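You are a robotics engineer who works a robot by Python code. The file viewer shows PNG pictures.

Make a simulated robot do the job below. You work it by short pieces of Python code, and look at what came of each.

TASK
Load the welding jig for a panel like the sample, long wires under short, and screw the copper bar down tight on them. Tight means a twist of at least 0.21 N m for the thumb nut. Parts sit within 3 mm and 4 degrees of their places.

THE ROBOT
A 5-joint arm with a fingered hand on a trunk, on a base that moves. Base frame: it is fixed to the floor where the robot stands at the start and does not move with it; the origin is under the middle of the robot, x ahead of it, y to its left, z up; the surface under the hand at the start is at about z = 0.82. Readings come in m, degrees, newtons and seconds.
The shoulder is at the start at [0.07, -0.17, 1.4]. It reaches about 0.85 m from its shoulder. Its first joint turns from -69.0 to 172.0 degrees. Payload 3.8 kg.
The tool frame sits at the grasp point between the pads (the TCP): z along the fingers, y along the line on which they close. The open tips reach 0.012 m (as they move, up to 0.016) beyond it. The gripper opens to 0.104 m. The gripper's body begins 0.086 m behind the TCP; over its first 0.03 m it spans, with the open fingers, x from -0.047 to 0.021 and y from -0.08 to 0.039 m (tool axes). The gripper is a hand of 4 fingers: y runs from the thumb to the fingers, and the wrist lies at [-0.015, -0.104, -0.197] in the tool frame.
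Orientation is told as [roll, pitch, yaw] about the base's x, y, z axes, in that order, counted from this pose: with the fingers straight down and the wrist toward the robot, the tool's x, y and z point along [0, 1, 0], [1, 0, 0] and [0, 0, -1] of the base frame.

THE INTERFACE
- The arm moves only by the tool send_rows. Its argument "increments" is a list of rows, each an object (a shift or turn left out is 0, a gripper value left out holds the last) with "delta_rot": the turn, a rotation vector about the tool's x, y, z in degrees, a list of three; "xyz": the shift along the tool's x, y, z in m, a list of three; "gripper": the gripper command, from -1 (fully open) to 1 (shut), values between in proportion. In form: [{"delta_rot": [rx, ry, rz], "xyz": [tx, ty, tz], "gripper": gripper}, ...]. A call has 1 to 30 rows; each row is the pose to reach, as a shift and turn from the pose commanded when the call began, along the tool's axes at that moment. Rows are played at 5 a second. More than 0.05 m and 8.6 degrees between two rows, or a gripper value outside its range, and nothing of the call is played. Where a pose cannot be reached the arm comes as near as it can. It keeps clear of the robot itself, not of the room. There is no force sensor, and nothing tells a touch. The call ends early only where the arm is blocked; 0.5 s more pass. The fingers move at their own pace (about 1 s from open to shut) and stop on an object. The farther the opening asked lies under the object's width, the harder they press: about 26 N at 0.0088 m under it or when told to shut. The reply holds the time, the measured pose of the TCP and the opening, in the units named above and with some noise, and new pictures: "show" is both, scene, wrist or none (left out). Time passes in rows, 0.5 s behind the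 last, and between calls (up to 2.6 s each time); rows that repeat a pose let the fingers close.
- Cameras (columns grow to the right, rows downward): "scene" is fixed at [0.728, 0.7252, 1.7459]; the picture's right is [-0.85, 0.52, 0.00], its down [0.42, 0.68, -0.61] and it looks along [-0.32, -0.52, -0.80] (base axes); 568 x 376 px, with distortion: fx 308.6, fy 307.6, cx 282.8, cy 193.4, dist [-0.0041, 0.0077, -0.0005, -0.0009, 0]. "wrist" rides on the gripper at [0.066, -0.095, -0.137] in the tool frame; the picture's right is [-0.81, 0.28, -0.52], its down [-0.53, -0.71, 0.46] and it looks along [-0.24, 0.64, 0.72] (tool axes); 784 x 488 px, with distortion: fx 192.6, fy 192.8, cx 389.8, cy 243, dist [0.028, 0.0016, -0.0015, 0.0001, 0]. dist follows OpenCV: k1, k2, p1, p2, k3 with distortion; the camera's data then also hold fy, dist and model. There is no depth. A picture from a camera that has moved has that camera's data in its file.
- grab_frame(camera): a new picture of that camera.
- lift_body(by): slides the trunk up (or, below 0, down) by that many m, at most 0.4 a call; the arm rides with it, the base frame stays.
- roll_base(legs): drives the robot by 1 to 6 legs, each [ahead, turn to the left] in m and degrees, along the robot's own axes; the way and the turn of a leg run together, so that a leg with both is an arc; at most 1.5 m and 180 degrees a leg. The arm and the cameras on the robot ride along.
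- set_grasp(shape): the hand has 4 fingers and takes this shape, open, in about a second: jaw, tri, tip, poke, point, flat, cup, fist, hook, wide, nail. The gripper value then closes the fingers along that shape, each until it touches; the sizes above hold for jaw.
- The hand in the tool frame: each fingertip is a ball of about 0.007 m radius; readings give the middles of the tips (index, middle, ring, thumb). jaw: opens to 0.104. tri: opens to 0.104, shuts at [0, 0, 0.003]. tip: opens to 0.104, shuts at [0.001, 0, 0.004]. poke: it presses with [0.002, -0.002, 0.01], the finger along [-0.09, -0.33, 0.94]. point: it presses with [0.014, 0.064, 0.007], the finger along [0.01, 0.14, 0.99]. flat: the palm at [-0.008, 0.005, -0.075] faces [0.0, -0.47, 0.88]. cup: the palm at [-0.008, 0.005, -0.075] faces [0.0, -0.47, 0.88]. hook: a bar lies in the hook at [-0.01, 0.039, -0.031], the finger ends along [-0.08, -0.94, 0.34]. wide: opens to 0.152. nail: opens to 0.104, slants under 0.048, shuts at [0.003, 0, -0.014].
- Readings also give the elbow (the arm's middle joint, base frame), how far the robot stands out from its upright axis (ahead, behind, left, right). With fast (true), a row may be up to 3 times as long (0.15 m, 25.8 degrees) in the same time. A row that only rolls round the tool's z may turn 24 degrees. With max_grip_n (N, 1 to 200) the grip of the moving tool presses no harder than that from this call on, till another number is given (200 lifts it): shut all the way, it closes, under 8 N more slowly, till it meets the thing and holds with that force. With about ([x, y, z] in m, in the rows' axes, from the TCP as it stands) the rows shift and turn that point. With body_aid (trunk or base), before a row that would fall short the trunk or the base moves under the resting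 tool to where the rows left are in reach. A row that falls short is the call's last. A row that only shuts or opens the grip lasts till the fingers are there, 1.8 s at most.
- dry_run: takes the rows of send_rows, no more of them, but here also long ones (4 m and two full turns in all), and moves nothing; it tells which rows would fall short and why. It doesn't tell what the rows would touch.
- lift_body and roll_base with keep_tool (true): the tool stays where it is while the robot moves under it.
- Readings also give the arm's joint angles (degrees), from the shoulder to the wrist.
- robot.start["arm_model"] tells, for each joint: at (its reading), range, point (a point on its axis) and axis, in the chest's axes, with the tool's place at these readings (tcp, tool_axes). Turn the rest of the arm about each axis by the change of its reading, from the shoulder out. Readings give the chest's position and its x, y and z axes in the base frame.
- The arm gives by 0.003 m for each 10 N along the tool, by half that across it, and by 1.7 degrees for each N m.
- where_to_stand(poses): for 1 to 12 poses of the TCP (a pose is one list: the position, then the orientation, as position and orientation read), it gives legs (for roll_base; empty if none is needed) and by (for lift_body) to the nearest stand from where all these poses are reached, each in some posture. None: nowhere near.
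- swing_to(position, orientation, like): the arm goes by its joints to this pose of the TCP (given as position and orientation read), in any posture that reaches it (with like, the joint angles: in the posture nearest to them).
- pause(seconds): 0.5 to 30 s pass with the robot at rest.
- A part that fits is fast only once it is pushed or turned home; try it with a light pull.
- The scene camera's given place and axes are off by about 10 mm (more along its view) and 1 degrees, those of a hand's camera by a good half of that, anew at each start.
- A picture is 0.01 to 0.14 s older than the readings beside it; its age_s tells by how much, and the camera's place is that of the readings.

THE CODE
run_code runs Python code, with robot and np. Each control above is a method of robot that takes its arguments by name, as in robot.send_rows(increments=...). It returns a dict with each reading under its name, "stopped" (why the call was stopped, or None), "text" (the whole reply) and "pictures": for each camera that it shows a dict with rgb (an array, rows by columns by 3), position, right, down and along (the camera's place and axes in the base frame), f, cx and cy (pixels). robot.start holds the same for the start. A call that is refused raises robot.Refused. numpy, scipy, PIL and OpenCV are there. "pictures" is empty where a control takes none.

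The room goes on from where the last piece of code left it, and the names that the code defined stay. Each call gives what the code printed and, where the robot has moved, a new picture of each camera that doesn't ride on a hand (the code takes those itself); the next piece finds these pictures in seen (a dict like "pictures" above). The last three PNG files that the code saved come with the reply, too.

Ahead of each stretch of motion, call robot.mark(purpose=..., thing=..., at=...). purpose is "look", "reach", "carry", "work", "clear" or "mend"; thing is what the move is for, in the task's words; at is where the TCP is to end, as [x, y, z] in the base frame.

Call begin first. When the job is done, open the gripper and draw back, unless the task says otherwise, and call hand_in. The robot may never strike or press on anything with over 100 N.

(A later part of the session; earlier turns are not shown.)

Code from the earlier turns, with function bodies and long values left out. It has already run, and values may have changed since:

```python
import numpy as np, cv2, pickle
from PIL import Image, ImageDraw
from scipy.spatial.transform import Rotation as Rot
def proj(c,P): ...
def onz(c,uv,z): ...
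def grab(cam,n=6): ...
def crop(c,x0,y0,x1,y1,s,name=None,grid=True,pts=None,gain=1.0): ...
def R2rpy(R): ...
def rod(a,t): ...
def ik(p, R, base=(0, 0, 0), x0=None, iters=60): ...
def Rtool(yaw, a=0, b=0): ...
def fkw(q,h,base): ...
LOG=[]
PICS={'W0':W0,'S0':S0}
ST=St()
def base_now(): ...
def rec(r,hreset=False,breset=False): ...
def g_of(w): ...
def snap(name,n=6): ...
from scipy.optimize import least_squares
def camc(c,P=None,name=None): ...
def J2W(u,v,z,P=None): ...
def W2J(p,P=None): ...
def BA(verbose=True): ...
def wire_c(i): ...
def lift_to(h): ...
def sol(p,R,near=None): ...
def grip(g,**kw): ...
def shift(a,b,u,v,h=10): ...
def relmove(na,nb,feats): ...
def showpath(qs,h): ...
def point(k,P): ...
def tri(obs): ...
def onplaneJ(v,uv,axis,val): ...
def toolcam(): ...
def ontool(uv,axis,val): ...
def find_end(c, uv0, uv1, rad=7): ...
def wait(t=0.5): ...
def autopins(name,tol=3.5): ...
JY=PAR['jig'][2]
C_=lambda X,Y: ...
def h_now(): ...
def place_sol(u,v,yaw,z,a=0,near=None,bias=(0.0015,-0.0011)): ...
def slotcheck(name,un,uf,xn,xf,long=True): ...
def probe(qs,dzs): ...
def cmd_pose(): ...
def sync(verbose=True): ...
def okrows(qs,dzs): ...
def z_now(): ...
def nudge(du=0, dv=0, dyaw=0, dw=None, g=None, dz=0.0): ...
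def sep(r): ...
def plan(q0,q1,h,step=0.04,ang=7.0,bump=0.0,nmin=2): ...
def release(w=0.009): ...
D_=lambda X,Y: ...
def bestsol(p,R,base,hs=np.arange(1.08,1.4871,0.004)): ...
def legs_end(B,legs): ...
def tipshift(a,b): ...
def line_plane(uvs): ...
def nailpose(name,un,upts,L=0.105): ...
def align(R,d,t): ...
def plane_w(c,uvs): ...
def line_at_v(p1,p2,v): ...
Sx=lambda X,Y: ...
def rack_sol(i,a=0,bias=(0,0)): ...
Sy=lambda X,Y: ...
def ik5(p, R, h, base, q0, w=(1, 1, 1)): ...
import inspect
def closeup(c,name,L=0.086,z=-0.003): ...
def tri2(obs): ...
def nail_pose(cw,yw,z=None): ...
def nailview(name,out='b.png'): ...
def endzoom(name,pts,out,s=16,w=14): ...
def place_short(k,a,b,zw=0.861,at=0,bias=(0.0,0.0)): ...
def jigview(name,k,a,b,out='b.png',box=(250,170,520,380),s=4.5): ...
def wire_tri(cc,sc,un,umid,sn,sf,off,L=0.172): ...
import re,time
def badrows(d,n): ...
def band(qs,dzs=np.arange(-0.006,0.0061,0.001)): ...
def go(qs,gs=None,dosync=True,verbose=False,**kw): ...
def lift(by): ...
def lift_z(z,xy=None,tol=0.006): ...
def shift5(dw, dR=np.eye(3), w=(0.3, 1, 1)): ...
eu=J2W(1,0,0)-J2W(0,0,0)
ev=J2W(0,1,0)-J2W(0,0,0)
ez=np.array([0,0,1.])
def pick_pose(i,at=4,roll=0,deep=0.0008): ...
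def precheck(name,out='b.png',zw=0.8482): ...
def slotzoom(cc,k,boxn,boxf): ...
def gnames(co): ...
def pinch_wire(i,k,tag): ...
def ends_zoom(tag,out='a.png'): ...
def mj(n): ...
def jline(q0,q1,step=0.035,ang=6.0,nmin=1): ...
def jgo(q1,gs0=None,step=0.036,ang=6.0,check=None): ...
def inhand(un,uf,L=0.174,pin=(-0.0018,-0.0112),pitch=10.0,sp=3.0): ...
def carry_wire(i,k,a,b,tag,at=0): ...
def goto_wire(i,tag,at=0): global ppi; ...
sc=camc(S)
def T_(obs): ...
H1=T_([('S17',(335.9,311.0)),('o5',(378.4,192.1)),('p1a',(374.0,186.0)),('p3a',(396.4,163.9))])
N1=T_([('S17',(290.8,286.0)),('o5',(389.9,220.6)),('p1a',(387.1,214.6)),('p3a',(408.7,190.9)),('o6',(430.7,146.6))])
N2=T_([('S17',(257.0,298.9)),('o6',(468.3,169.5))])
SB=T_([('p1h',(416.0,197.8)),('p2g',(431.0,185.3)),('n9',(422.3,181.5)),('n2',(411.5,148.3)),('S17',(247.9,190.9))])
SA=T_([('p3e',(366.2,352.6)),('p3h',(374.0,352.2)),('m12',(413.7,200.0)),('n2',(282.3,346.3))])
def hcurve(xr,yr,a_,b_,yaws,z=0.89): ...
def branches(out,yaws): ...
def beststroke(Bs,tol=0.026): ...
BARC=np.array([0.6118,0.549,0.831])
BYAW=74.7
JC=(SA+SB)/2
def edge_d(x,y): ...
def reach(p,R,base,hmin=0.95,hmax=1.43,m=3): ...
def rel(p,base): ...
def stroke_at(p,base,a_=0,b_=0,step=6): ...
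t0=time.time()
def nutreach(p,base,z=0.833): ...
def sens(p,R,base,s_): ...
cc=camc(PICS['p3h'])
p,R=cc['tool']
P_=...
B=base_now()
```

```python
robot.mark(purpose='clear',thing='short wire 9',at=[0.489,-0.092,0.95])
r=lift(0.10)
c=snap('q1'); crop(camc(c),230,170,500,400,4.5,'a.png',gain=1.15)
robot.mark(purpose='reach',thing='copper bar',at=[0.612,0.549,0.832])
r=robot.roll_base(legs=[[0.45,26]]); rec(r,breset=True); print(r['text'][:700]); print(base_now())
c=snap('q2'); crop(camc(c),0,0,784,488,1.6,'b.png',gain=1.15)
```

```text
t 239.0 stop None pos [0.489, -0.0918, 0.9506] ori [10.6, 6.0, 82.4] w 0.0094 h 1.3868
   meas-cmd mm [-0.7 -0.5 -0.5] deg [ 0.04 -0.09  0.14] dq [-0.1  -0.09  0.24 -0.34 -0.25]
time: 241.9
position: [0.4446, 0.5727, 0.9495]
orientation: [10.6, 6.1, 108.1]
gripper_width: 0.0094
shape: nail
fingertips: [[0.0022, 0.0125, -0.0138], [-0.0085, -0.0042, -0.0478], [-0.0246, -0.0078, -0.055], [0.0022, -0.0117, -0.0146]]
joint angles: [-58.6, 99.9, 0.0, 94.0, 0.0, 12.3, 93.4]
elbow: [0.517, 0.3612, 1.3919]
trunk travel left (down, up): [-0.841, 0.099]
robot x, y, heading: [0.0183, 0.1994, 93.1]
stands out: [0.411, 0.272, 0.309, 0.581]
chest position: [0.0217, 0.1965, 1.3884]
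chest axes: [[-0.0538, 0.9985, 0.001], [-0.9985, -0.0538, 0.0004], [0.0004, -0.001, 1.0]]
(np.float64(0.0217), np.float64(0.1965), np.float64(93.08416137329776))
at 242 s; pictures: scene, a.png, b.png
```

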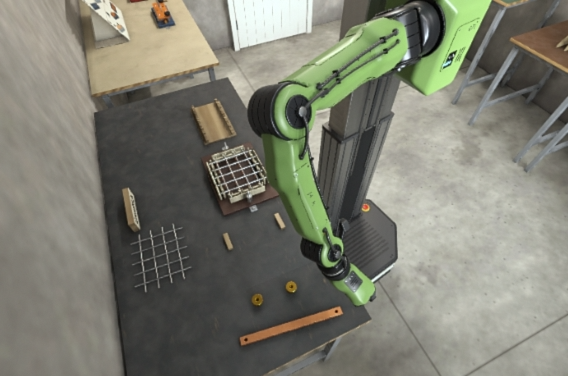

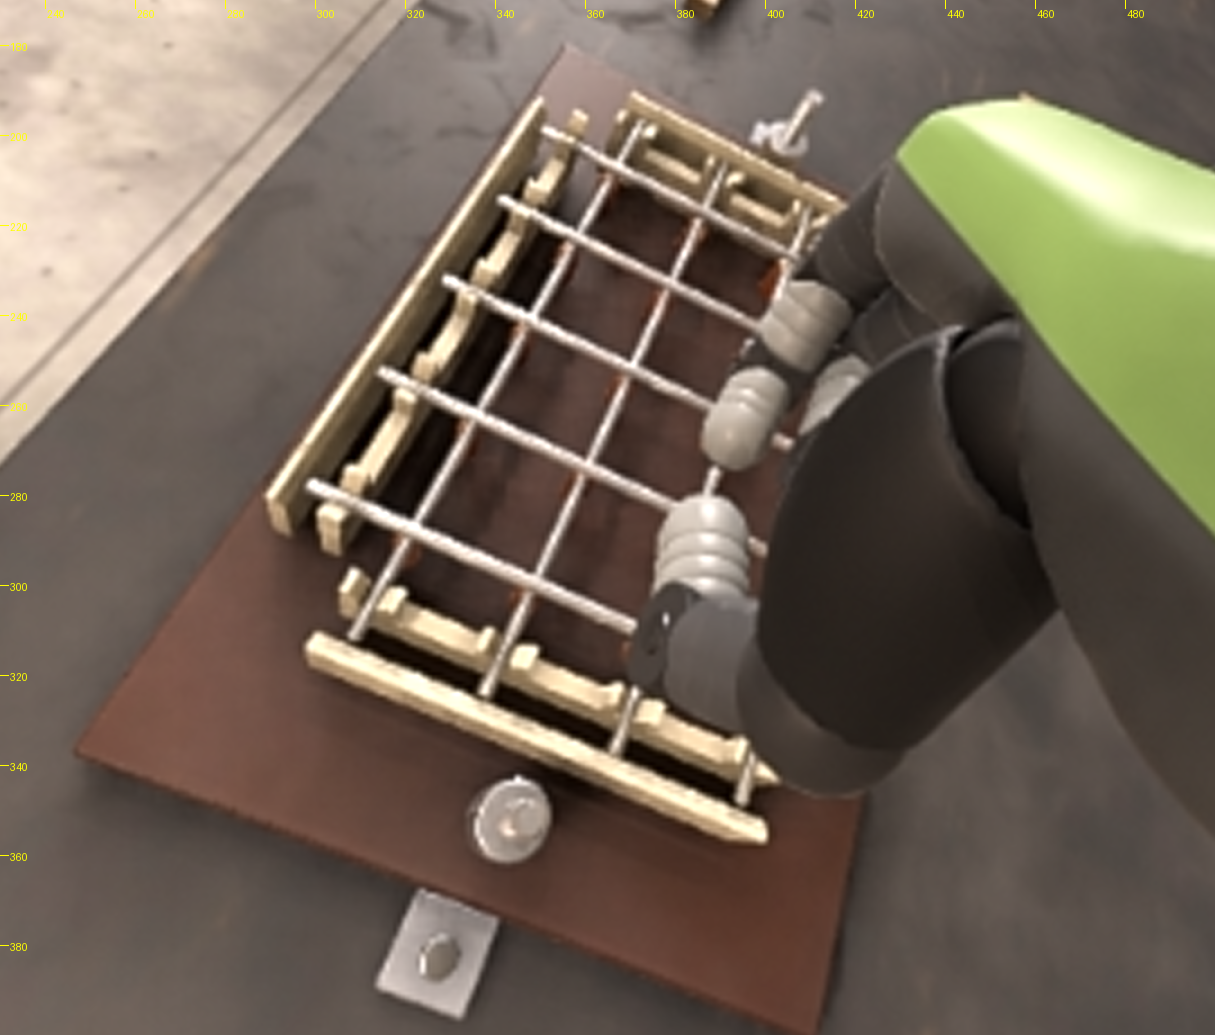

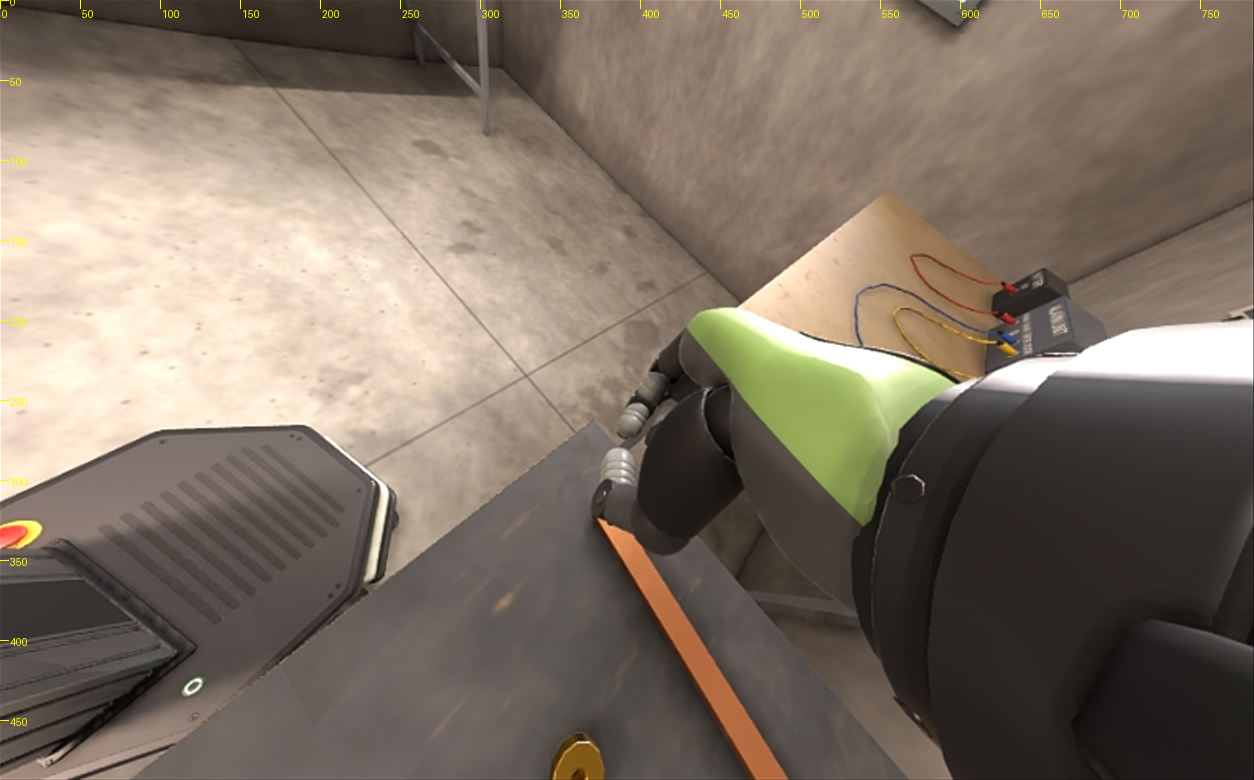

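```python
rec(robot.set_grasp(shape='tri'))
Rb_=Rtool(BYAW,-2.5); pb=BARC.copy(); pb[2]=0.832
s=sol(pb,Rb_,np.array([-50,80,78,0,95,1.3])); print(s,h_now())
robot.mark(purpose='reach',thing='copper bar',at=list(map(float,pb)))
def chk(zs): assert min(z[2] for z in zs)>0.89,zs
qs=jline(ST.q,s[:5],step=0.04,ang=7.0); chk([fkw(q_,h_now(),base_now())[0] for q_ in qs])
r=go(qs,[g_of(0.042)]+[None]*(len(qs)-1),verbose=True,max_grip_n=200); print(r['fingertips'],r['gripper_width'])
c=snap('q3'); cc=camc(c); crop(cc,200,170,560,488,3.4,'a.png',gain=1.15,pts=proj(cc,np.array([H1,[0.738,0.5143,0.833],N1,N2])))
```

```text
[-49.8462  79.7354  78.601   -0.3628  93.9172   1.3036] 1.3882
   mid [-1.  -1.   0.5 -1.  -1.5 -1.5 -1.   0.   1. ] wid [7 7 6 7 6 8 7 9 9]
   dz 0.0008 min band 6
t 247.8 stop None pos [0.6114, 0.5496, 0.9164] ori [0.2, -2.2, 74.7] w 0.0423 h 1.388
   meas-cmd mm [-0.3  0.1 -0.2] deg [-0.24  0.27  0.  ] dq [-0.45  0.66 -0.1   0.26  0.88]
[[0.0085, 0.0274, 0.0046], [-0.0099, 0.0279, 0.0043], [-0.0246, -0.0078, -0.055], [0.0, -0.0284, 0.0028]] 0.0423
at 248 s; pictures: scene, a.png
```

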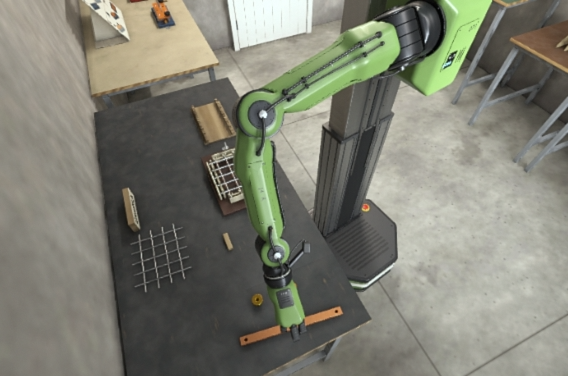

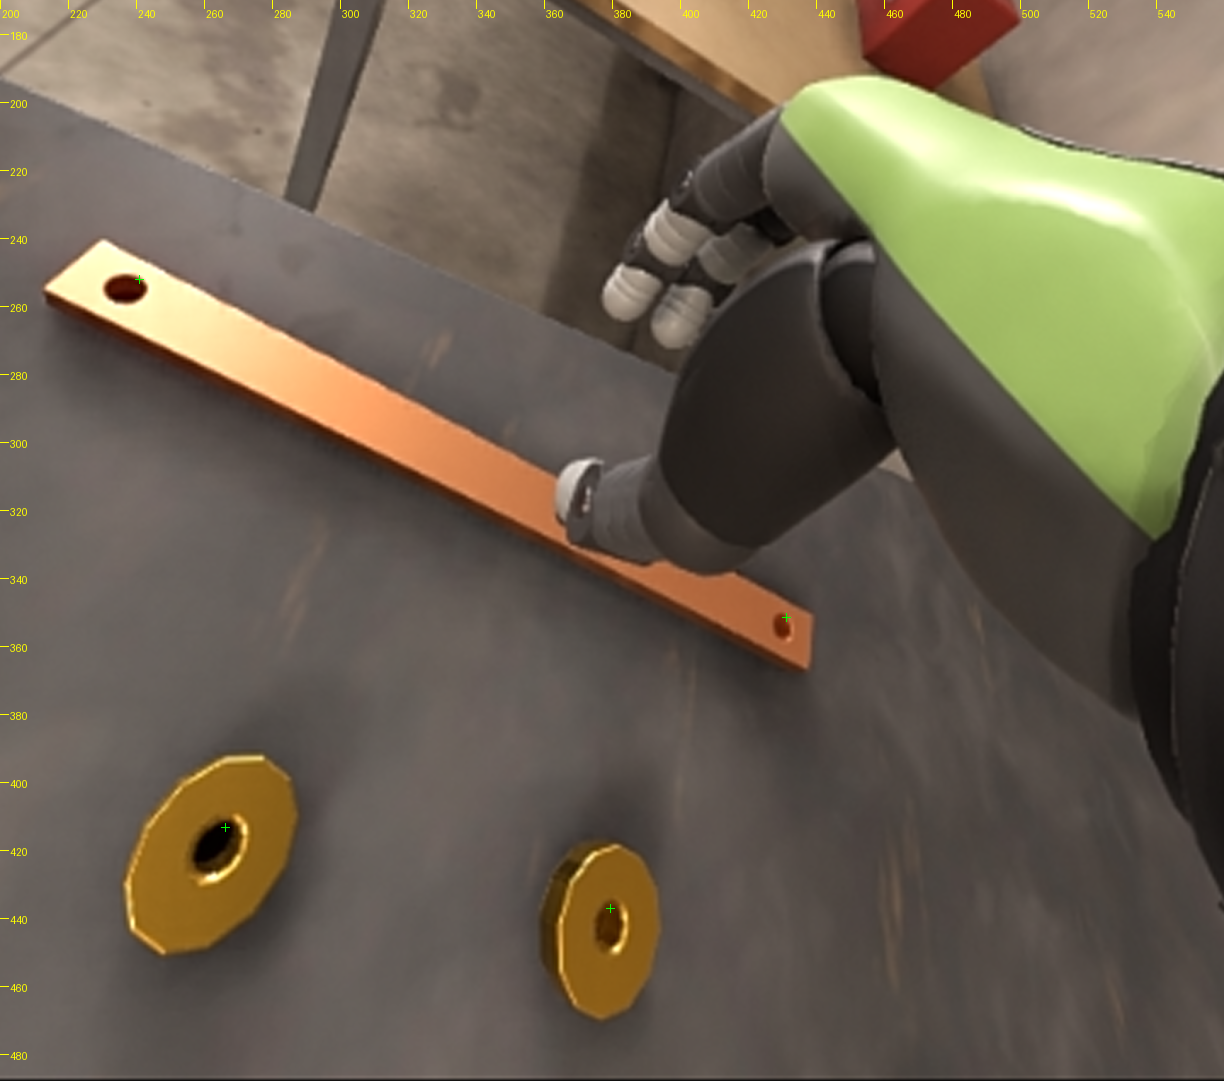

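```python
p,R=cc['tool']
ims=[crop(cc,205,230,265,275,11,gain=1.0),crop(cc,400,330,460,375,11,gain=1.5),crop(cc,228,385,296,457,7,gain=1.4),crop(cc,345,408,413,480,7,gain=1.4)]
I=Image.new('RGB',(1320,1000))
for i,m in enumerate(ims): I.paste(m,((i%2)*660,(i//2)*496))
I.save('a.png')
for z in (0.829,0.831,0.833,0.835):
    h1,h2=onz(cc,(236.8,254.7),z)[0],onz(cc,(430.2,354.3),z)[0]; print(z,h1,h2,round(np.linalg.norm(h1-h2),4),(h1+h2)/2-p,np.degrees(np.arctan2((h2-h1)[1],(h2-h1)[0])))
print(tri2([(cc,(236.8,254.7)),(sc,(335.9,311.0))]),tri2([(cc,(430.2,354.3)),(sc,(245.4,339.0))]))
S=grab('scene',12); sc2=camc(S)
crop(sc2,260,280,320,350,14,'b.png',gain=1.5,pts=proj(sc2,p+np.array(LOG[-1]['fingertips'])@R.T))
```

```text
0.829 [0.4828 0.581  0.829 ] [0.7391 0.5115 0.829 ] 0.2656 [-0.0004 -0.0038 -0.0877] -15.173606157266942
0.831 [0.4832 0.5801 0.831 ] [0.7373 0.5112 0.831 ] 0.2633 [-0.0011 -0.0044 -0.0857] -15.173606157266931
0.833 [0.4836 0.5792 0.833 ] [0.7355 0.5109 0.833 ] 0.261 [-0.0018 -0.005  -0.0837] -15.173606157266946
0.835 [0.484  0.5783 0.835 ] [0.7337 0.5106 0.835 ] 0.2588 [-0.0025 -0.0055 -0.0817] -15.173606157266935
[0.4824 0.5825 0.8254] [0.7385 0.5124 0.829 ]
at 248 s; pictures: a.png, b.png
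```

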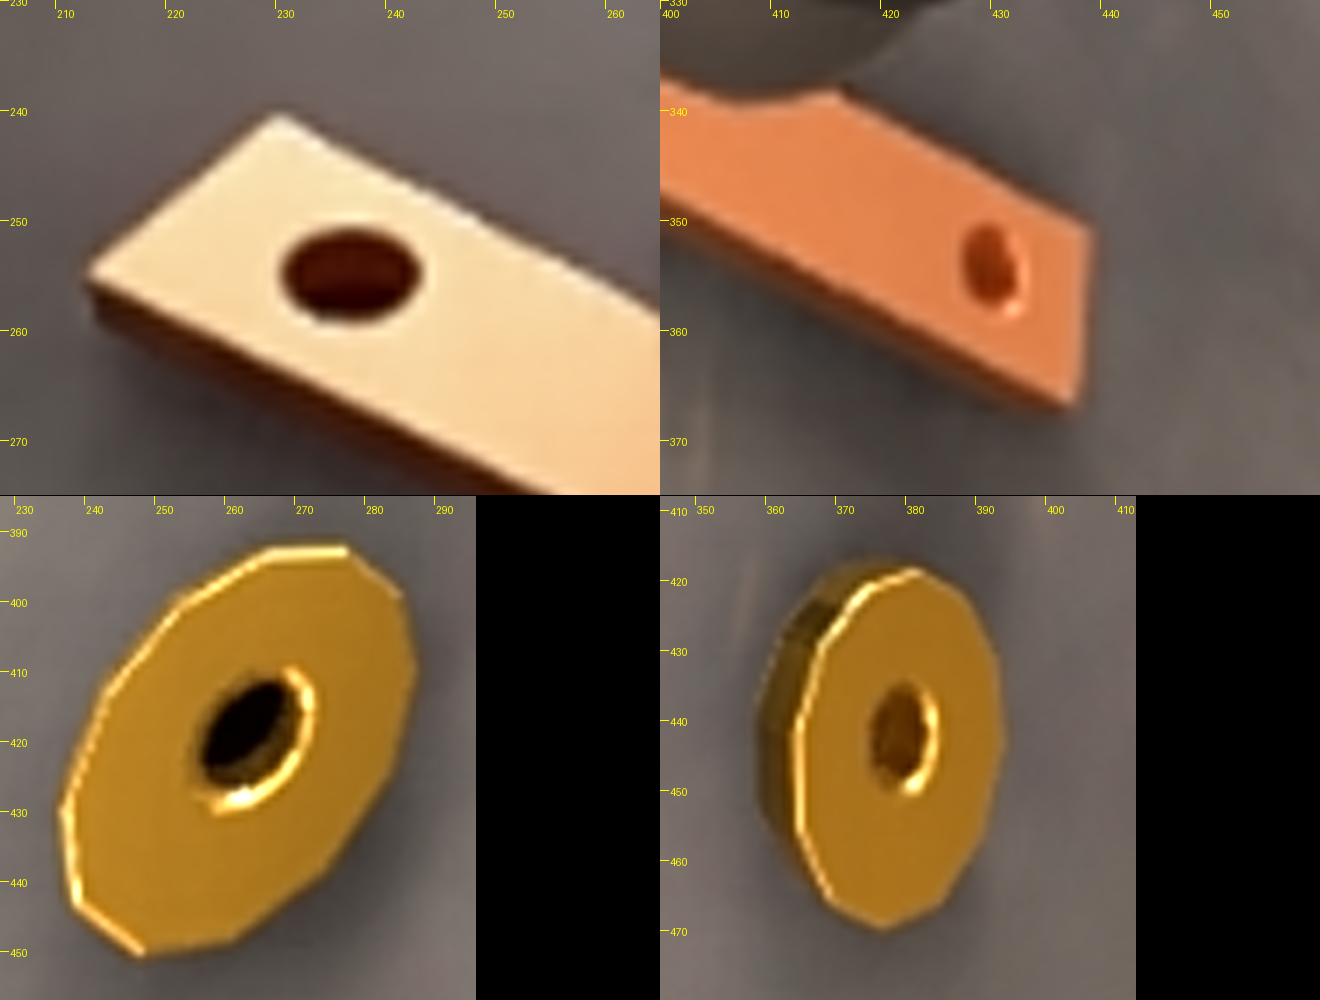

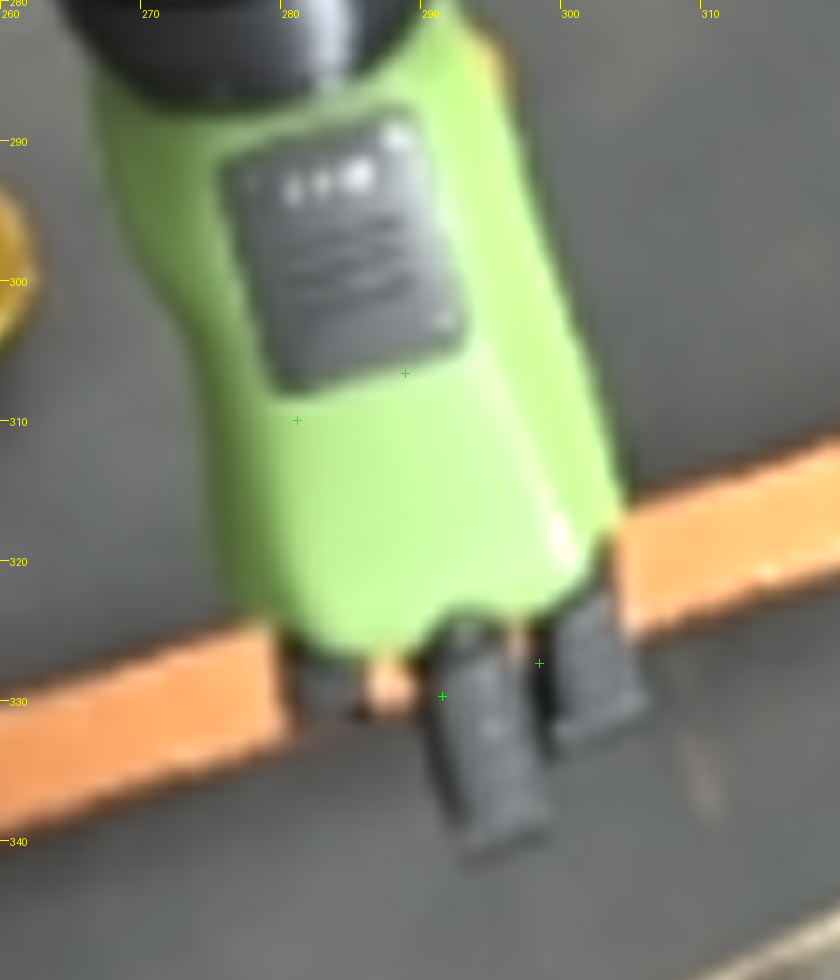

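```python
h1,h2=onz(cc,(236.9,254.9),0.834)[0],onz(cc,(430.3,354.2),0.834)[0]; BC=(h1+h2)/2
for z in (0.838,0.840): print(z,onz(cc,(263.8,420),z)[0],onz(cc,(379.8,442.5),z)[0], 'dia',np.linalg.norm(onz(cc,(277.5,392.7),z)[0]-onz(cc,(248,450.3),z)[0]))
print('hole',np.linalg.norm(onz(cc,(230.5,254.9),0.834)[0]-onz(cc,(243.4,254.9),0.834)[0]),'width',np.linalg.norm(onz(cc,(212.8,254.8),0.834)[0]-onz(cc,(230.3,240.3),0.834)[0]),'len',np.linalg.norm(onz(cc,(212.8,254.8),0.834)[0]-onz(cc,(437.8,366.7),0.834)[0]))
p0,Rc=fkw(ST.q,h_now(),base_now()); d_=BC-p; d_[2]=0
s=sol(p0+d_,Rc,ST.q); print(s,h_now())
r=go([ST.q+(s[:5]-ST.q)*0.6,s[:5]],verbose=True)
r=lift_z(0.8345,BC,tol=0.003); print(r['fingertips'])
c=snap('q4'); cc=camc(c); p,R=cc['tool']; crop(cc,200,170,540,400,3.6,'a.png',gain=1.15)
```

```text
0.838 [0.5557 0.453  0.838 ] [0.6597 0.4339 0.838 ] dia 0.03191789700593853
0.84 [0.5555 0.4533 0.84  ] [0.6585 0.4343 0.84  ] dia 0.03163239003310749
hole 0.01000379883033638 width 0.02022466386240521 len 0.28884198097441505
[-49.5935  78.5454  78.722   -0.5314  92.7016   1.3933] 1.3881800000000002
   mid [-2.5 -1.5] wid [8 8]
   dz -0.0018 min band 8
t 249.2 stop None pos [0.6081, 0.5452, 0.9112] ori [0.1, -2.6, 74.6] w 0.0423 h 1.388
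   meas-cmd mm [-1.6  0.7 -0.3] deg [ 0.12  0.07 -0.1 ] dq [ 0.09  0.05  0.18 -0.17  0.1 ]
t 250.7 stop None pos [0.6084, 0.5433, 0.836] ori [0.1, -2.6, 74.6] w 0.0423 h 1.3123
   meas-cmd mm [-1.1 -0.8  0.3] deg [ 0.12  0.07 -0.1 ] dq [-0.01 -0.05  0.08 -0.07 -0.  ]
[[0.0085, 0.0274, 0.0046], [-0.0099, 0.0279, 0.0043], [-0.0246, -0.0078, -0.055], [0.0, -0.0284, 0.0028]]
at 251 s; pictures: scene, a.png
```

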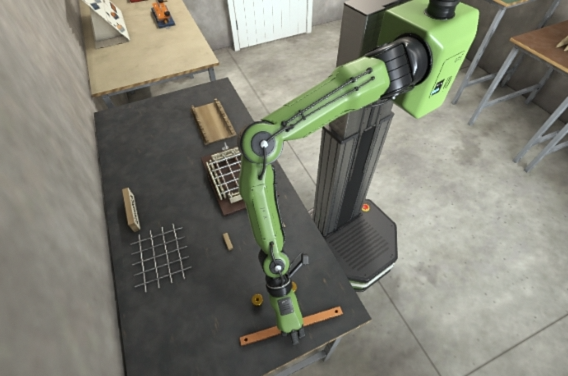

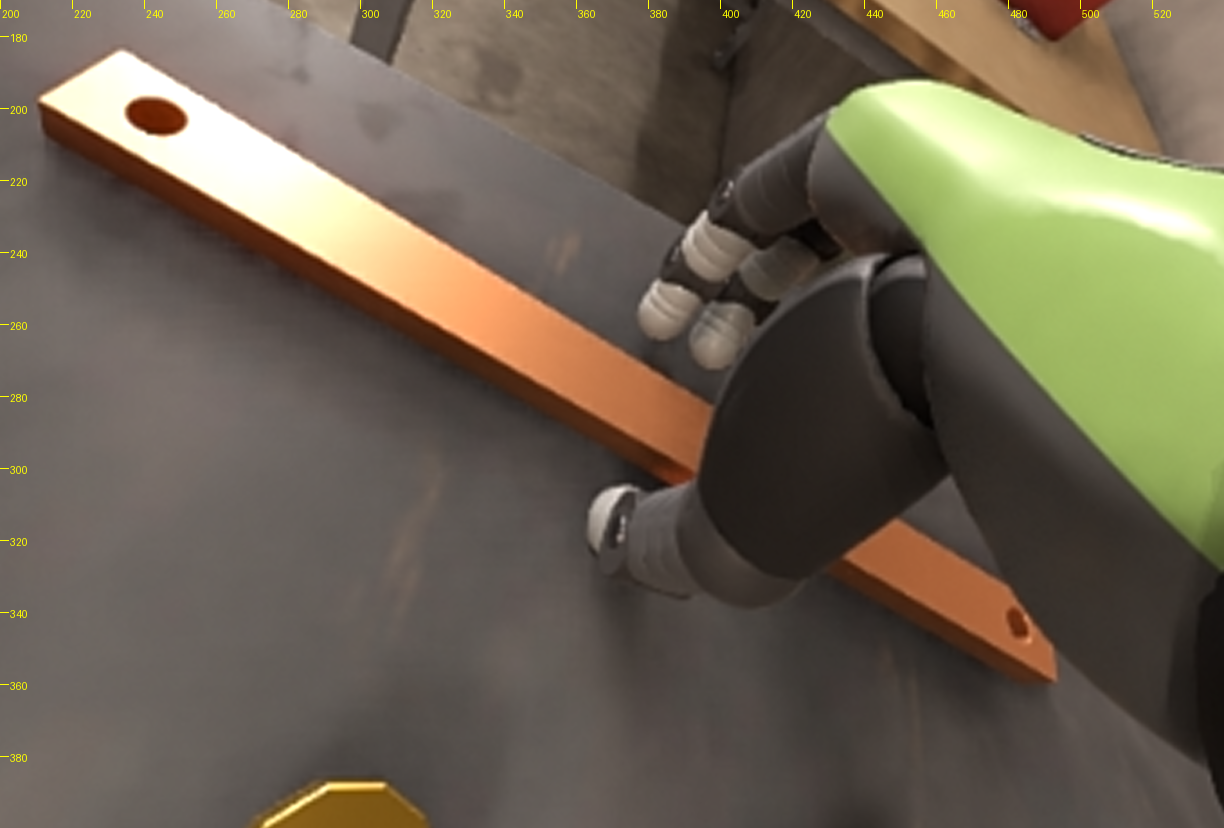

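```python
ims=[crop(cc,205,178,265,223,11,gain=1.0),crop(cc,450,320,510,365,11,gain=1.5)]
I=Image.new('RGB',(1320,500))
for i,m in enumerate(ims): I.paste(m,((i%2)*660,0))
I.save('a.png')
for z in (0.831,0.833,0.835):
    h1,h2=onz(cc,(243.5,202.1),z)[0],onz(cc,(482.9,342.8),z)[0]; print(z,round(np.linalg.norm(h1-h2),4),R.T@((h1+h2)/2-p),np.degrees(np.arctan2((h2-h1)[1],(h2-h1)[0])))
print(T_([('q3',(236.9,254.9)),('q4',(243.5,202.1))]),T_([('q3',(430.3,354.2)),('q4',(482.9,342.8))]))
top=onz(cc,(210.7,197.6),0.833)[0]
print([ (t,np.round(proj(cc,(top-[0,0,t])[None])[0],1)) for t in (0.008,0.010,0.012,0.014)])
```

```text
0.831 0.2665 [-0.0027  0.0029  0.005 ] -15.088236032539886
0.833 0.263 [-0.0018  0.0017  0.003 ] -15.088236032539898
0.835 0.2594 [-0.001   0.0005  0.0009] -15.088236032539886
[0.4843 0.578  0.8354] [[0.1, 0.0], [-0.1, -0.0]]
[0.7327 0.5105 0.8363] [[0.0, 0.1], [-0.0, -0.1]]
[0.4843 0.578  0.8354] [0.7327 0.5105 0.8363]
[(0.008, array([211.9, 204.7])), (0.01, array([212.2, 206.4])), (0.012, array([212.5, 208.1])), (0.014, array([212.8, 209.7]))]
at 251 s; pictures: a.png
```

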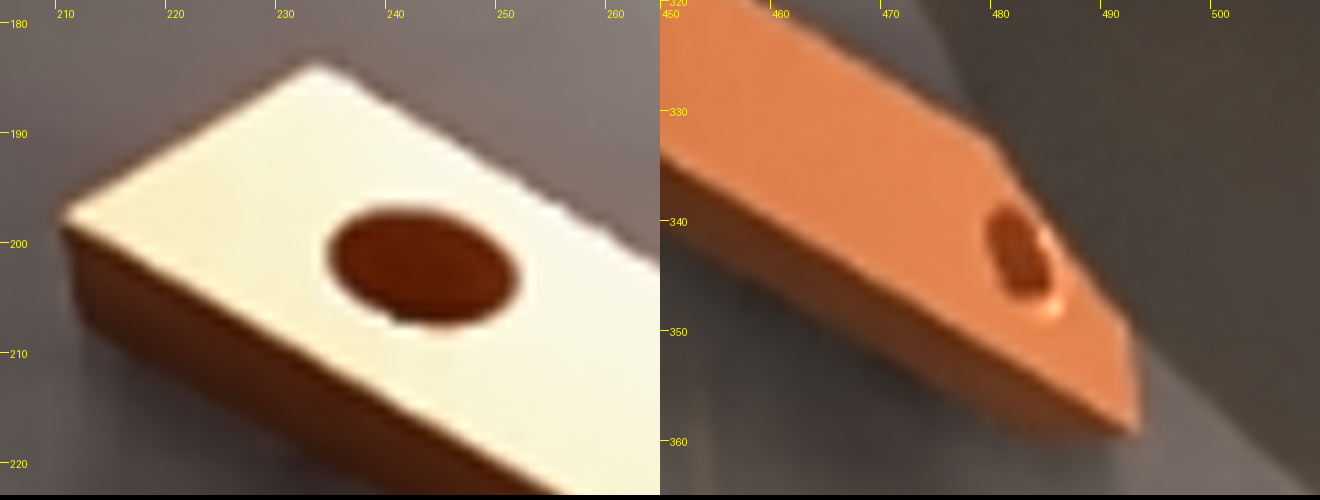

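```python
r=lift(-0.0038); print(r['fingertips'])
c=snap('q5'); cc=camc(c); p,R=cc['tool']; print(p)
r=grip(1); print(r['gripper_width'])
c=snap('q6'); cc=camc(c); crop(cc,200,170,540,400,3.6,'a.png',gain=1.15)
```

```text
t 251.4 stop None pos [0.6078, 0.5444, 0.8326] ori [0.0, -2.6, 74.7] w 0.0426 h 1.3084
   meas-cmd mm [-1.6  0.5  0.9] deg [ 0.1  -0.03 -0.01] dq [-0.11  0.35  0.08  0.03  0.3 ]
[[0.0085, 0.0274, 0.0046], [-0.0099, 0.0279, 0.0043], [-0.0246, -0.0078, -0.055], [0.0, -0.0284, 0.0028]]
[0.608  0.545  0.8325]
t 253.6 stop None pos [0.6078, 0.5445, 0.8326] ori [0.0, -2.3, 74.8] w 0.0163 h 1.3084
   meas-cmd mm [-1.6  0.6  0.9] deg [-0.19  0.05  0.09] dq [-0.31  0.45  0.28 -0.07  0.5 ]
   tips [[0.008, 0.016, 0.0041], [-0.0097, 0.0162, 0.0029], [-0.0254, -0.007, -0.0581], [0.0001, -0.0135, 0.003]]
0.0163
at 254 s; pictures: scene, a.png
```

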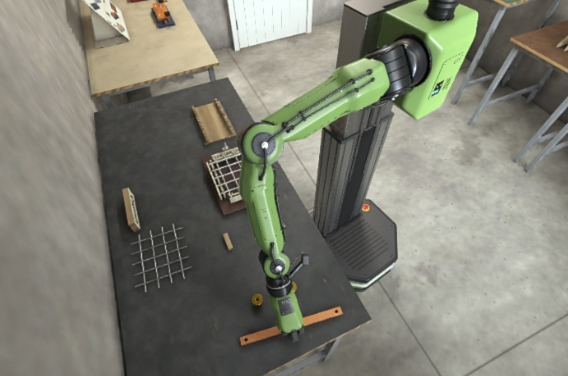

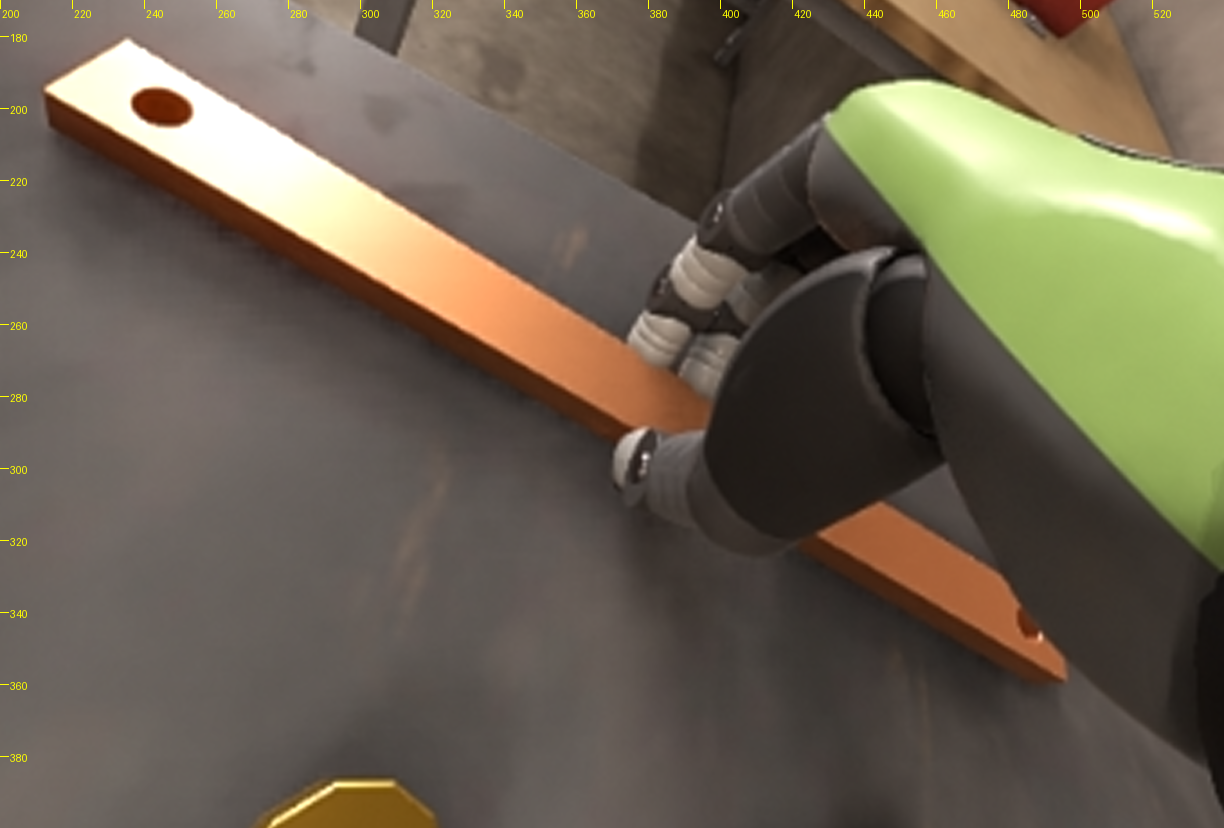

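```python
robot.mark(purpose='carry',thing='copper bar',at=list(map(float,JC)))
r=lift(0.02); print(r['fingertips'],r['gripper_width'])
def barzoom(name,out='b.png'):
    cc=camc(snap(name))
    ims=[crop(cc,205,175,275,230,9.4,gain=1.0),crop(cc,445,318,515,373,9.4,gain=1.5)]
    I=Image.new('RGB',(1320,520))
    for i,m in enumerate(ims): I.paste(m,((i%2)*660,0))
    I.save(out); return cc
cc=barzoom('q7'); crop(cc,200,170,540,400,3.6,'a.png',gain=1.15)
```

```text
t 254.5 stop None pos [0.6092, 0.5429, 0.8509] ori [0.0, -2.4, 74.8] w 0.0141 h 1.3305
   meas-cmd mm [-0.3 -1.1 -1.1] deg [-0.1   0.03  0.09] dq [-0.11 -0.05  0.18 -0.07 -0.1 ]
[[0.008, 0.016, 0.0041], [-0.0097, 0.0162, 0.0029], [-0.0251, -0.0053, -0.0654], [-0.0006, -0.0129, 0.003]] 0.0141
at 255 s; pictures: scene, b.png, a.png
```

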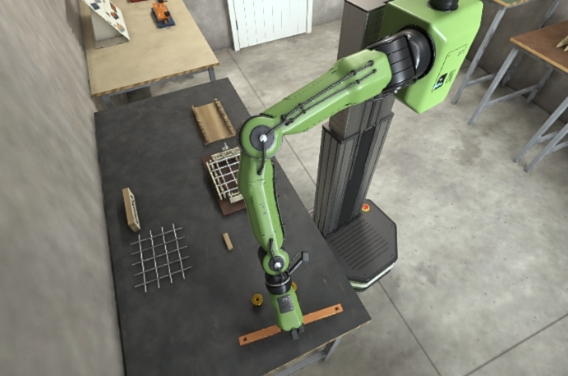

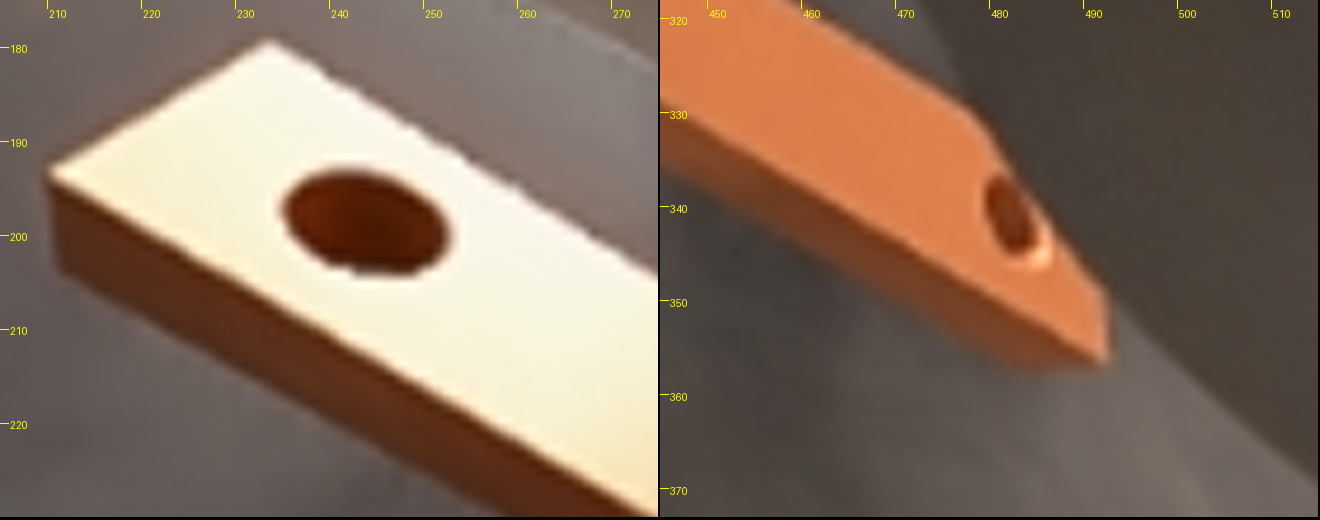

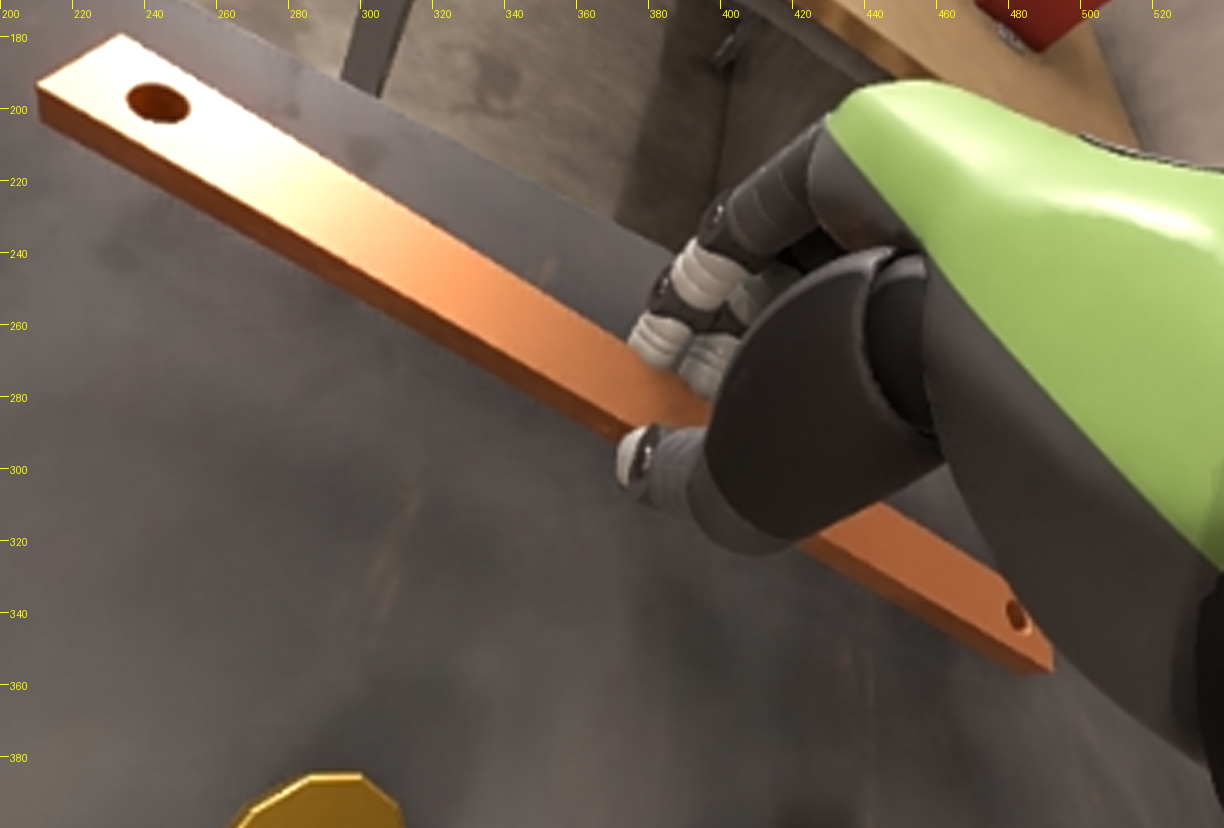

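```python
BD=dict(L=0.1445,W=0.010,t=0.011)
def barpts(D=None):
    D=D or BD
    return {'hn':(0.130,0,0),'hf':(-0.130,0,0),'nl':(D['L'],-D['W'],0),'nr':(D['L'],D['W'],0),'fl':(-D['L'],-D['W'],0),'nb':(D['L'],-D['W'],D['t']),'fb':(-D['L'],-D['W'],D['t'])}
def barfit(obs,roll0=2.5,sroll=2.0,D=None,verbose=True):
    c=toolcam(); P=barpts(D); ks=list(obs); M_=np.array([P[k] for k in ks]); U=np.array([obs[k] for k in ks]); w=np.array([2.0 if k[0]=='h' else 1.0 for k in ks])[:,None]
    def f(x): return np.r_[((proj(c,Rot.from_rotvec(x[3:],degrees=True).apply(M_)+x[:3])-U)*w/0.5).ravel(),(x[3]-roll0)/sroll]
    r=least_squares(f,np.zeros(6),x_scale=[1e-3]*3+[1]*3)
    if verbose: print('top centre',np.round(r.x[:3],4),'rot',np.round(r.x[3:],2),'res',np.round(r.fun[:-1].reshape(-1,2)*0.5/w,1).tolist())
    return r.x[:3],Rot.from_rotvec(r.x[3:],degrees=True).as_matrix(),r
o4={'hn':(243.5,202.1),'hf':(483.1,343.2),'nl':(210.3,197.6),'nr':(233.7,183.6),'fl':(493.6,359.5),'nb':(212.3,207.2),'fb':(484,360)}
barfit(o4)
o7={'hn':(243.9,198.7),'hf':(483.0,341.0),'nl':(210.0,193.3),'nr':(233.7,179.0),'fl':(492.8,356.8),'nb':(211.3,203.6),'fb':(483.8,357.7)}
tb,Rbar,_=barfit(o7)
def bar_pose(tb,Rbar,SA_,SB_,ztop):
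    ex=(SB_-SA_); ex[2]=0; ex/=np.linalg.norm(ex); Rw=np.c_[ex,np.cross([0,0,-1.],ex),[0,0,-1.]]
    Rt=Rw@Rbar.T; c_=(SA_+SB_)/2; c_[2]=ztop; return c_-Rt@tb,Rt
pt,Rt=bar_pose(tb,Rbar,SA,SB,0.873); print(pt,R2rpy(Rt))
B=base_now()
for legs in ([[-0.10,0],[-0.10,-31]],[[-0.2,-31]],[[-0.13,0],[-0.07,-31]]):
    e=legs_end(B,legs); S_=[s_ for s_ in reach(pt,Rt,e,hmax=1.45) if s_[0]<60]
    print(legs,np.round(e,3),round(edge_d(e[0],e[1]),3),[sens(pt,Rt,e,s_) for s_ in S_],stroke_at(SB,e))
for uv in ((123,190),(137,226),(131,230)): print(onz(sc,uv,0.82)[0],onz(sc,uv,0.86)[0])
```

```text
top centre [-0.001   0.0004  0.0013] rot [ 2.32 -0.17 -0.09] res [[-0.1, 0.0], [-0.1, 0.2], [0.1, -0.1], [0.2, -0.1], [-0.1, -0.4], [-0.1, 0.0], [0.4, -0.3]]
top centre [-0.0018  0.0015 -0.0011] rot [ 2.59  1.16 -0.78] res [[0.0, -0.1], [-0.1, 0.2], [-0.1, 0.1], [0.1, 0.3], [0.3, -0.2], [-0.0, -0.1], [0.1, -0.5]]
[ 0.4966 -0.0171  0.8718] [-1.1391 -2.5939 -7.7154]
[[-0.1, 0], [-0.1, -31]] [ 0.005  0.002 62.104] 0.322 [(array([-54.15,  64.71, 127.75, -79.63, 122.03,   1.33]), [np.float64(0.98), np.float64(0.26), np.float64(-2.76), np.float64(-4.03), np.float64(11.17)])] (np.int64(84), (np.int64(-18), np.int64(66), np.float64(1.328)))
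[[-0.2, -31]] [-0.021  0.005 62.104] 0.349 [(array([-49.76,  60.51, 119.53, -73.43, 116.3 ,   1.36]), [np.float64(0.97), np.float64(0.26), np.float64(-2.8), np.float64(-4.05), np.float64(12.55)])] (np.int64(84), (np.int64(-30), np.int64(54), np.float64(1.328)))
[[-0.13, 0], [-0.07, -31]] [ 0.013  0.001 62.104] 0.314 [(array([-55.31,  65.89, 130.16, -81.55, 123.61,   1.32]), [np.float64(0.99), np.float64(0.24), np.float64(-2.68), np.float64(-3.92), np.float64(10.79)])] (np.int64(84), (np.int64(-18), np.int64(66), np.float64(1.328)))
[ 0.8939 -0.1927  0.82  ] [ 0.8867 -0.1529  0.86  ]
[ 0.8928 -0.0078  0.82  ] [0.8856 0.024  0.86  ]
[ 0.9149 -0.0029  0.82  ] [0.9067 0.0287 0.86  ]
at 255 s; pictures: none, as the robot has not moved
```

```python
N1=np.array([0.5557,0.453,0.838]); N2=np.array([0.6597,0.4339,0.838])
for legs in ([[-0.2,-31]],[[-0.19,-29]],[[-0.18,-27]],[[-0.2,-26]]):
    e=legs_end(B,legs); S_=[s_ for s_ in reach(pt,Rt,e,hmax=1.45) if s_[0]<60]
    print(legs,np.round(e,3),round(edge_d(e[0],e[1]),3),[sens(pt,Rt,e,s_)[0] for s_ in S_],stroke_at(SB,e))
    for Nn in (N1,N2):
        o=nutreach(Nn,e); print('     nut',[(int(y),np.round(s_,2).tolist()) for y,s_ in o[::max(1,len(o)//2)]])
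```

```text
[[-0.2, -31]] [-0.021  0.005 62.104] 0.349 [array([-49.76,  60.51, 119.53, -73.43, 116.3 ,   1.36])] (np.int64(84), (np.int64(-30), np.int64(54), np.float64(1.328)))
     nut [(38, [51.93, 14.88, 84.06, -100.92, 15.26, 1.03]), (40, [35.17, 13.09, 69.06, -69.3, 17.92, 1.24]), (44, [41.61, 10.84, 27.4, -33.29, 13.51, 1.39])]
     nut [(28, [59.55, 22.02, 62.7, -88.54, 18.41, 1.03]), (30, [48.06, 19.31, 40.95, -55.62, 21.54, 1.25])]
[[-0.19, -29]] [-0.016  0.014 64.104] 0.345 [array([-58.87,  68.44, 121.57, -72.58, 129.23,   1.35])] (np.int64(72), (np.int64(-24), np.int64(48), np.float64(1.351)))
     nut [(36, [34.72, 16.47, 80.69, -81.76, 22.78, 1.19]), (40, [30.45, 14.26, 60.35, -56.41, 20.67, 1.32])]
     nut [(24, [55.43, 24.98, 68.31, -91.67, 23.46, 1.04]), (28, [44.3, 21.27, 42.04, -54.15, 25.55, 1.27])]
[[-0.18, -27]] [-0.011  0.023 66.104] 0.341 [] (np.int64(66), (np.int64(-30), np.int64(36), np.float64(1.376)))
     nut [(32, [34.27, 19.74, 87.57, -89.74, 27.63, 1.15]), (38, [27.58, 16.56, 64.19, -58.41, 24.82, 1.32])]
     nut [(20, [53.39, 28.13, 73.02, -96.12, 27.85, 1.04]), (24, [38.74, 24.09, 52.39, -61.11, 31.94, 1.26]), (30, [48.24, 21.62, 16.66, -32.44, 24.07, 1.35])]
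[[-0.2, -26]] [-0.013  0.003 67.104] 0.34 [array([-61.47,  69.22, 121.77, -73.24, 133.73,   1.35])] (np.int64(72), (np.int64(-30), np.int64(42), np.float64(1.365)))
     nut [(34, [34.76, 19.21, 81.39, -83.74, 26.69, 1.18]), (38, [29.73, 17.05, 65.39, -61.92, 25.03, 1.3]), (42, [35.2, 14.8, 36.15, -37.02, 20.29, 1.39])]
     nut [(22, [53.99, 27.67, 68.2, -91.55, 26.98, 1.05]), (26, [42.46, 23.84, 45.71, -57.52, 29.7, 1.27])]
at 255 s; pictures: none, as the robot has not moved
```

```python
e=legs_end(B,[[-0.195,-32]]); s=[s_ for s_ in reach(pt,Rt,e,hmax=1.45) if s_[0]<60][0]; print(e,s)
for u in np.linspace(0,1,9):
    pp,RR=fkw(ST.q+(s[:5]-ST.q)*u,1.41,e); print(np.round(pp,3),np.round(R2rpy(RR),1),'ends z',np.round([(pp+RR@np.array([x_,0,0.011]))[2] for x_ in (0.145,-0.145)],3))
robot.mark(purpose='carry',thing='copper bar',at=list(map(float,pt)))
r=lift(1.41-h_now()); print(r['fingertips'],r['gripper_width'])
cc=barzoom('q8')
```

```text
(np.float64(-0.021806456784651575), np.float64(0.010541764472881271), np.float64(61.10418650675106)) [-44.2545  56.2151 118.8094 -75.0247 109.1825   1.3535]
[ 0.66  -0.008  0.933] [ 0.  -2.5 42.7] ends z [0.922 0.922]
[ 0.644 -0.006  0.921] [-0.1 -2.7 36.3] ends z [0.91 0.91]
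[ 0.627 -0.003  0.912] [-0.1 -2.9 29.9] ends z [0.901 0.901]
[ 0.608 -0.001  0.906] [-0.1 -3.  23.5] ends z [0.895 0.896]
[0.588 0.    0.903] [-0.2 -3.  17.1] ends z [0.892 0.893]
[0.567 0.001 0.904] [-0.3 -3.  10.8] ends z [0.892 0.894]
[0.545 0.002 0.907] [-0.4 -2.9  4.6] ends z [0.895 0.897]
[0.522 0.001 0.913] [-0.7 -2.7 -1.6] ends z [0.901 0.904]
[ 0.499 -0.001  0.922] [-1.1 -2.6 -7.7] ends z [0.909 0.914]
t 256.0 stop None pos [0.6093, 0.544, 0.9326] ori [0.1, -2.2, 74.8] w 0.0142 h 1.412
   meas-cmd mm [-0.3  0.  -0.5] deg [-0.26  0.18  0.1 ] dq [-0.21  0.05  0.28 -0.17  0.1 ]
[[0.008, 0.016, 0.0041], [-0.0097, 0.0162, 0.0029], [-0.0258, -0.0042, -0.0651], [-0.0006, -0.0129, 0.003]] 0.0142
at 256 s; pictures: scene, b.png
```

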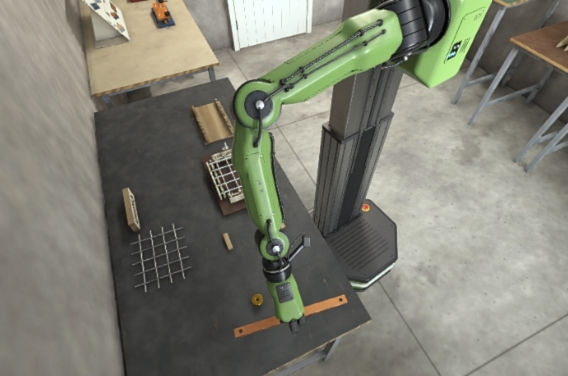

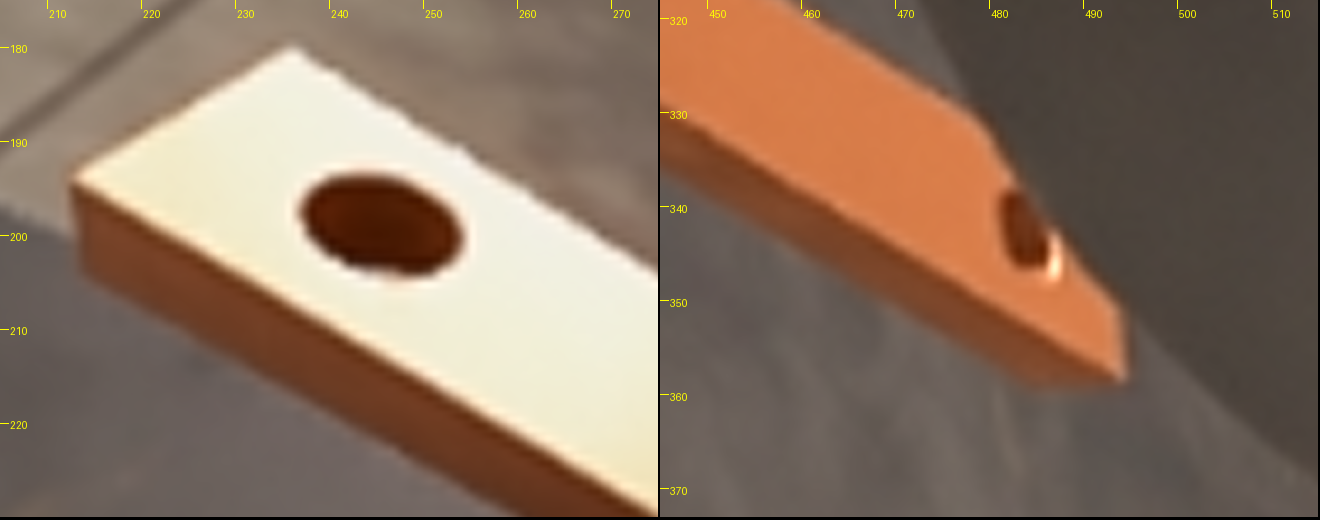

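```python
r=robot.roll_base(legs=[[-0.195,-32]]); rec(r,breset=True); print(r['stopped'],r['position'],r['orientation'],r['gripper_width'],base_now())
cc=barzoom('q9'); crop(cc,150,120,560,488,3,'a.png',gain=1.15,pts=proj(cc,np.array([SA,SB])))
```

```text
None [0.6617, -0.0043, 0.9327] [0.2, -2.3, 42.7] 0.0139 (np.float64(-0.0189), np.float64(0.017), np.float64(60.91534450217006))
at 258 s; pictures: scene, b.png, a.png
```

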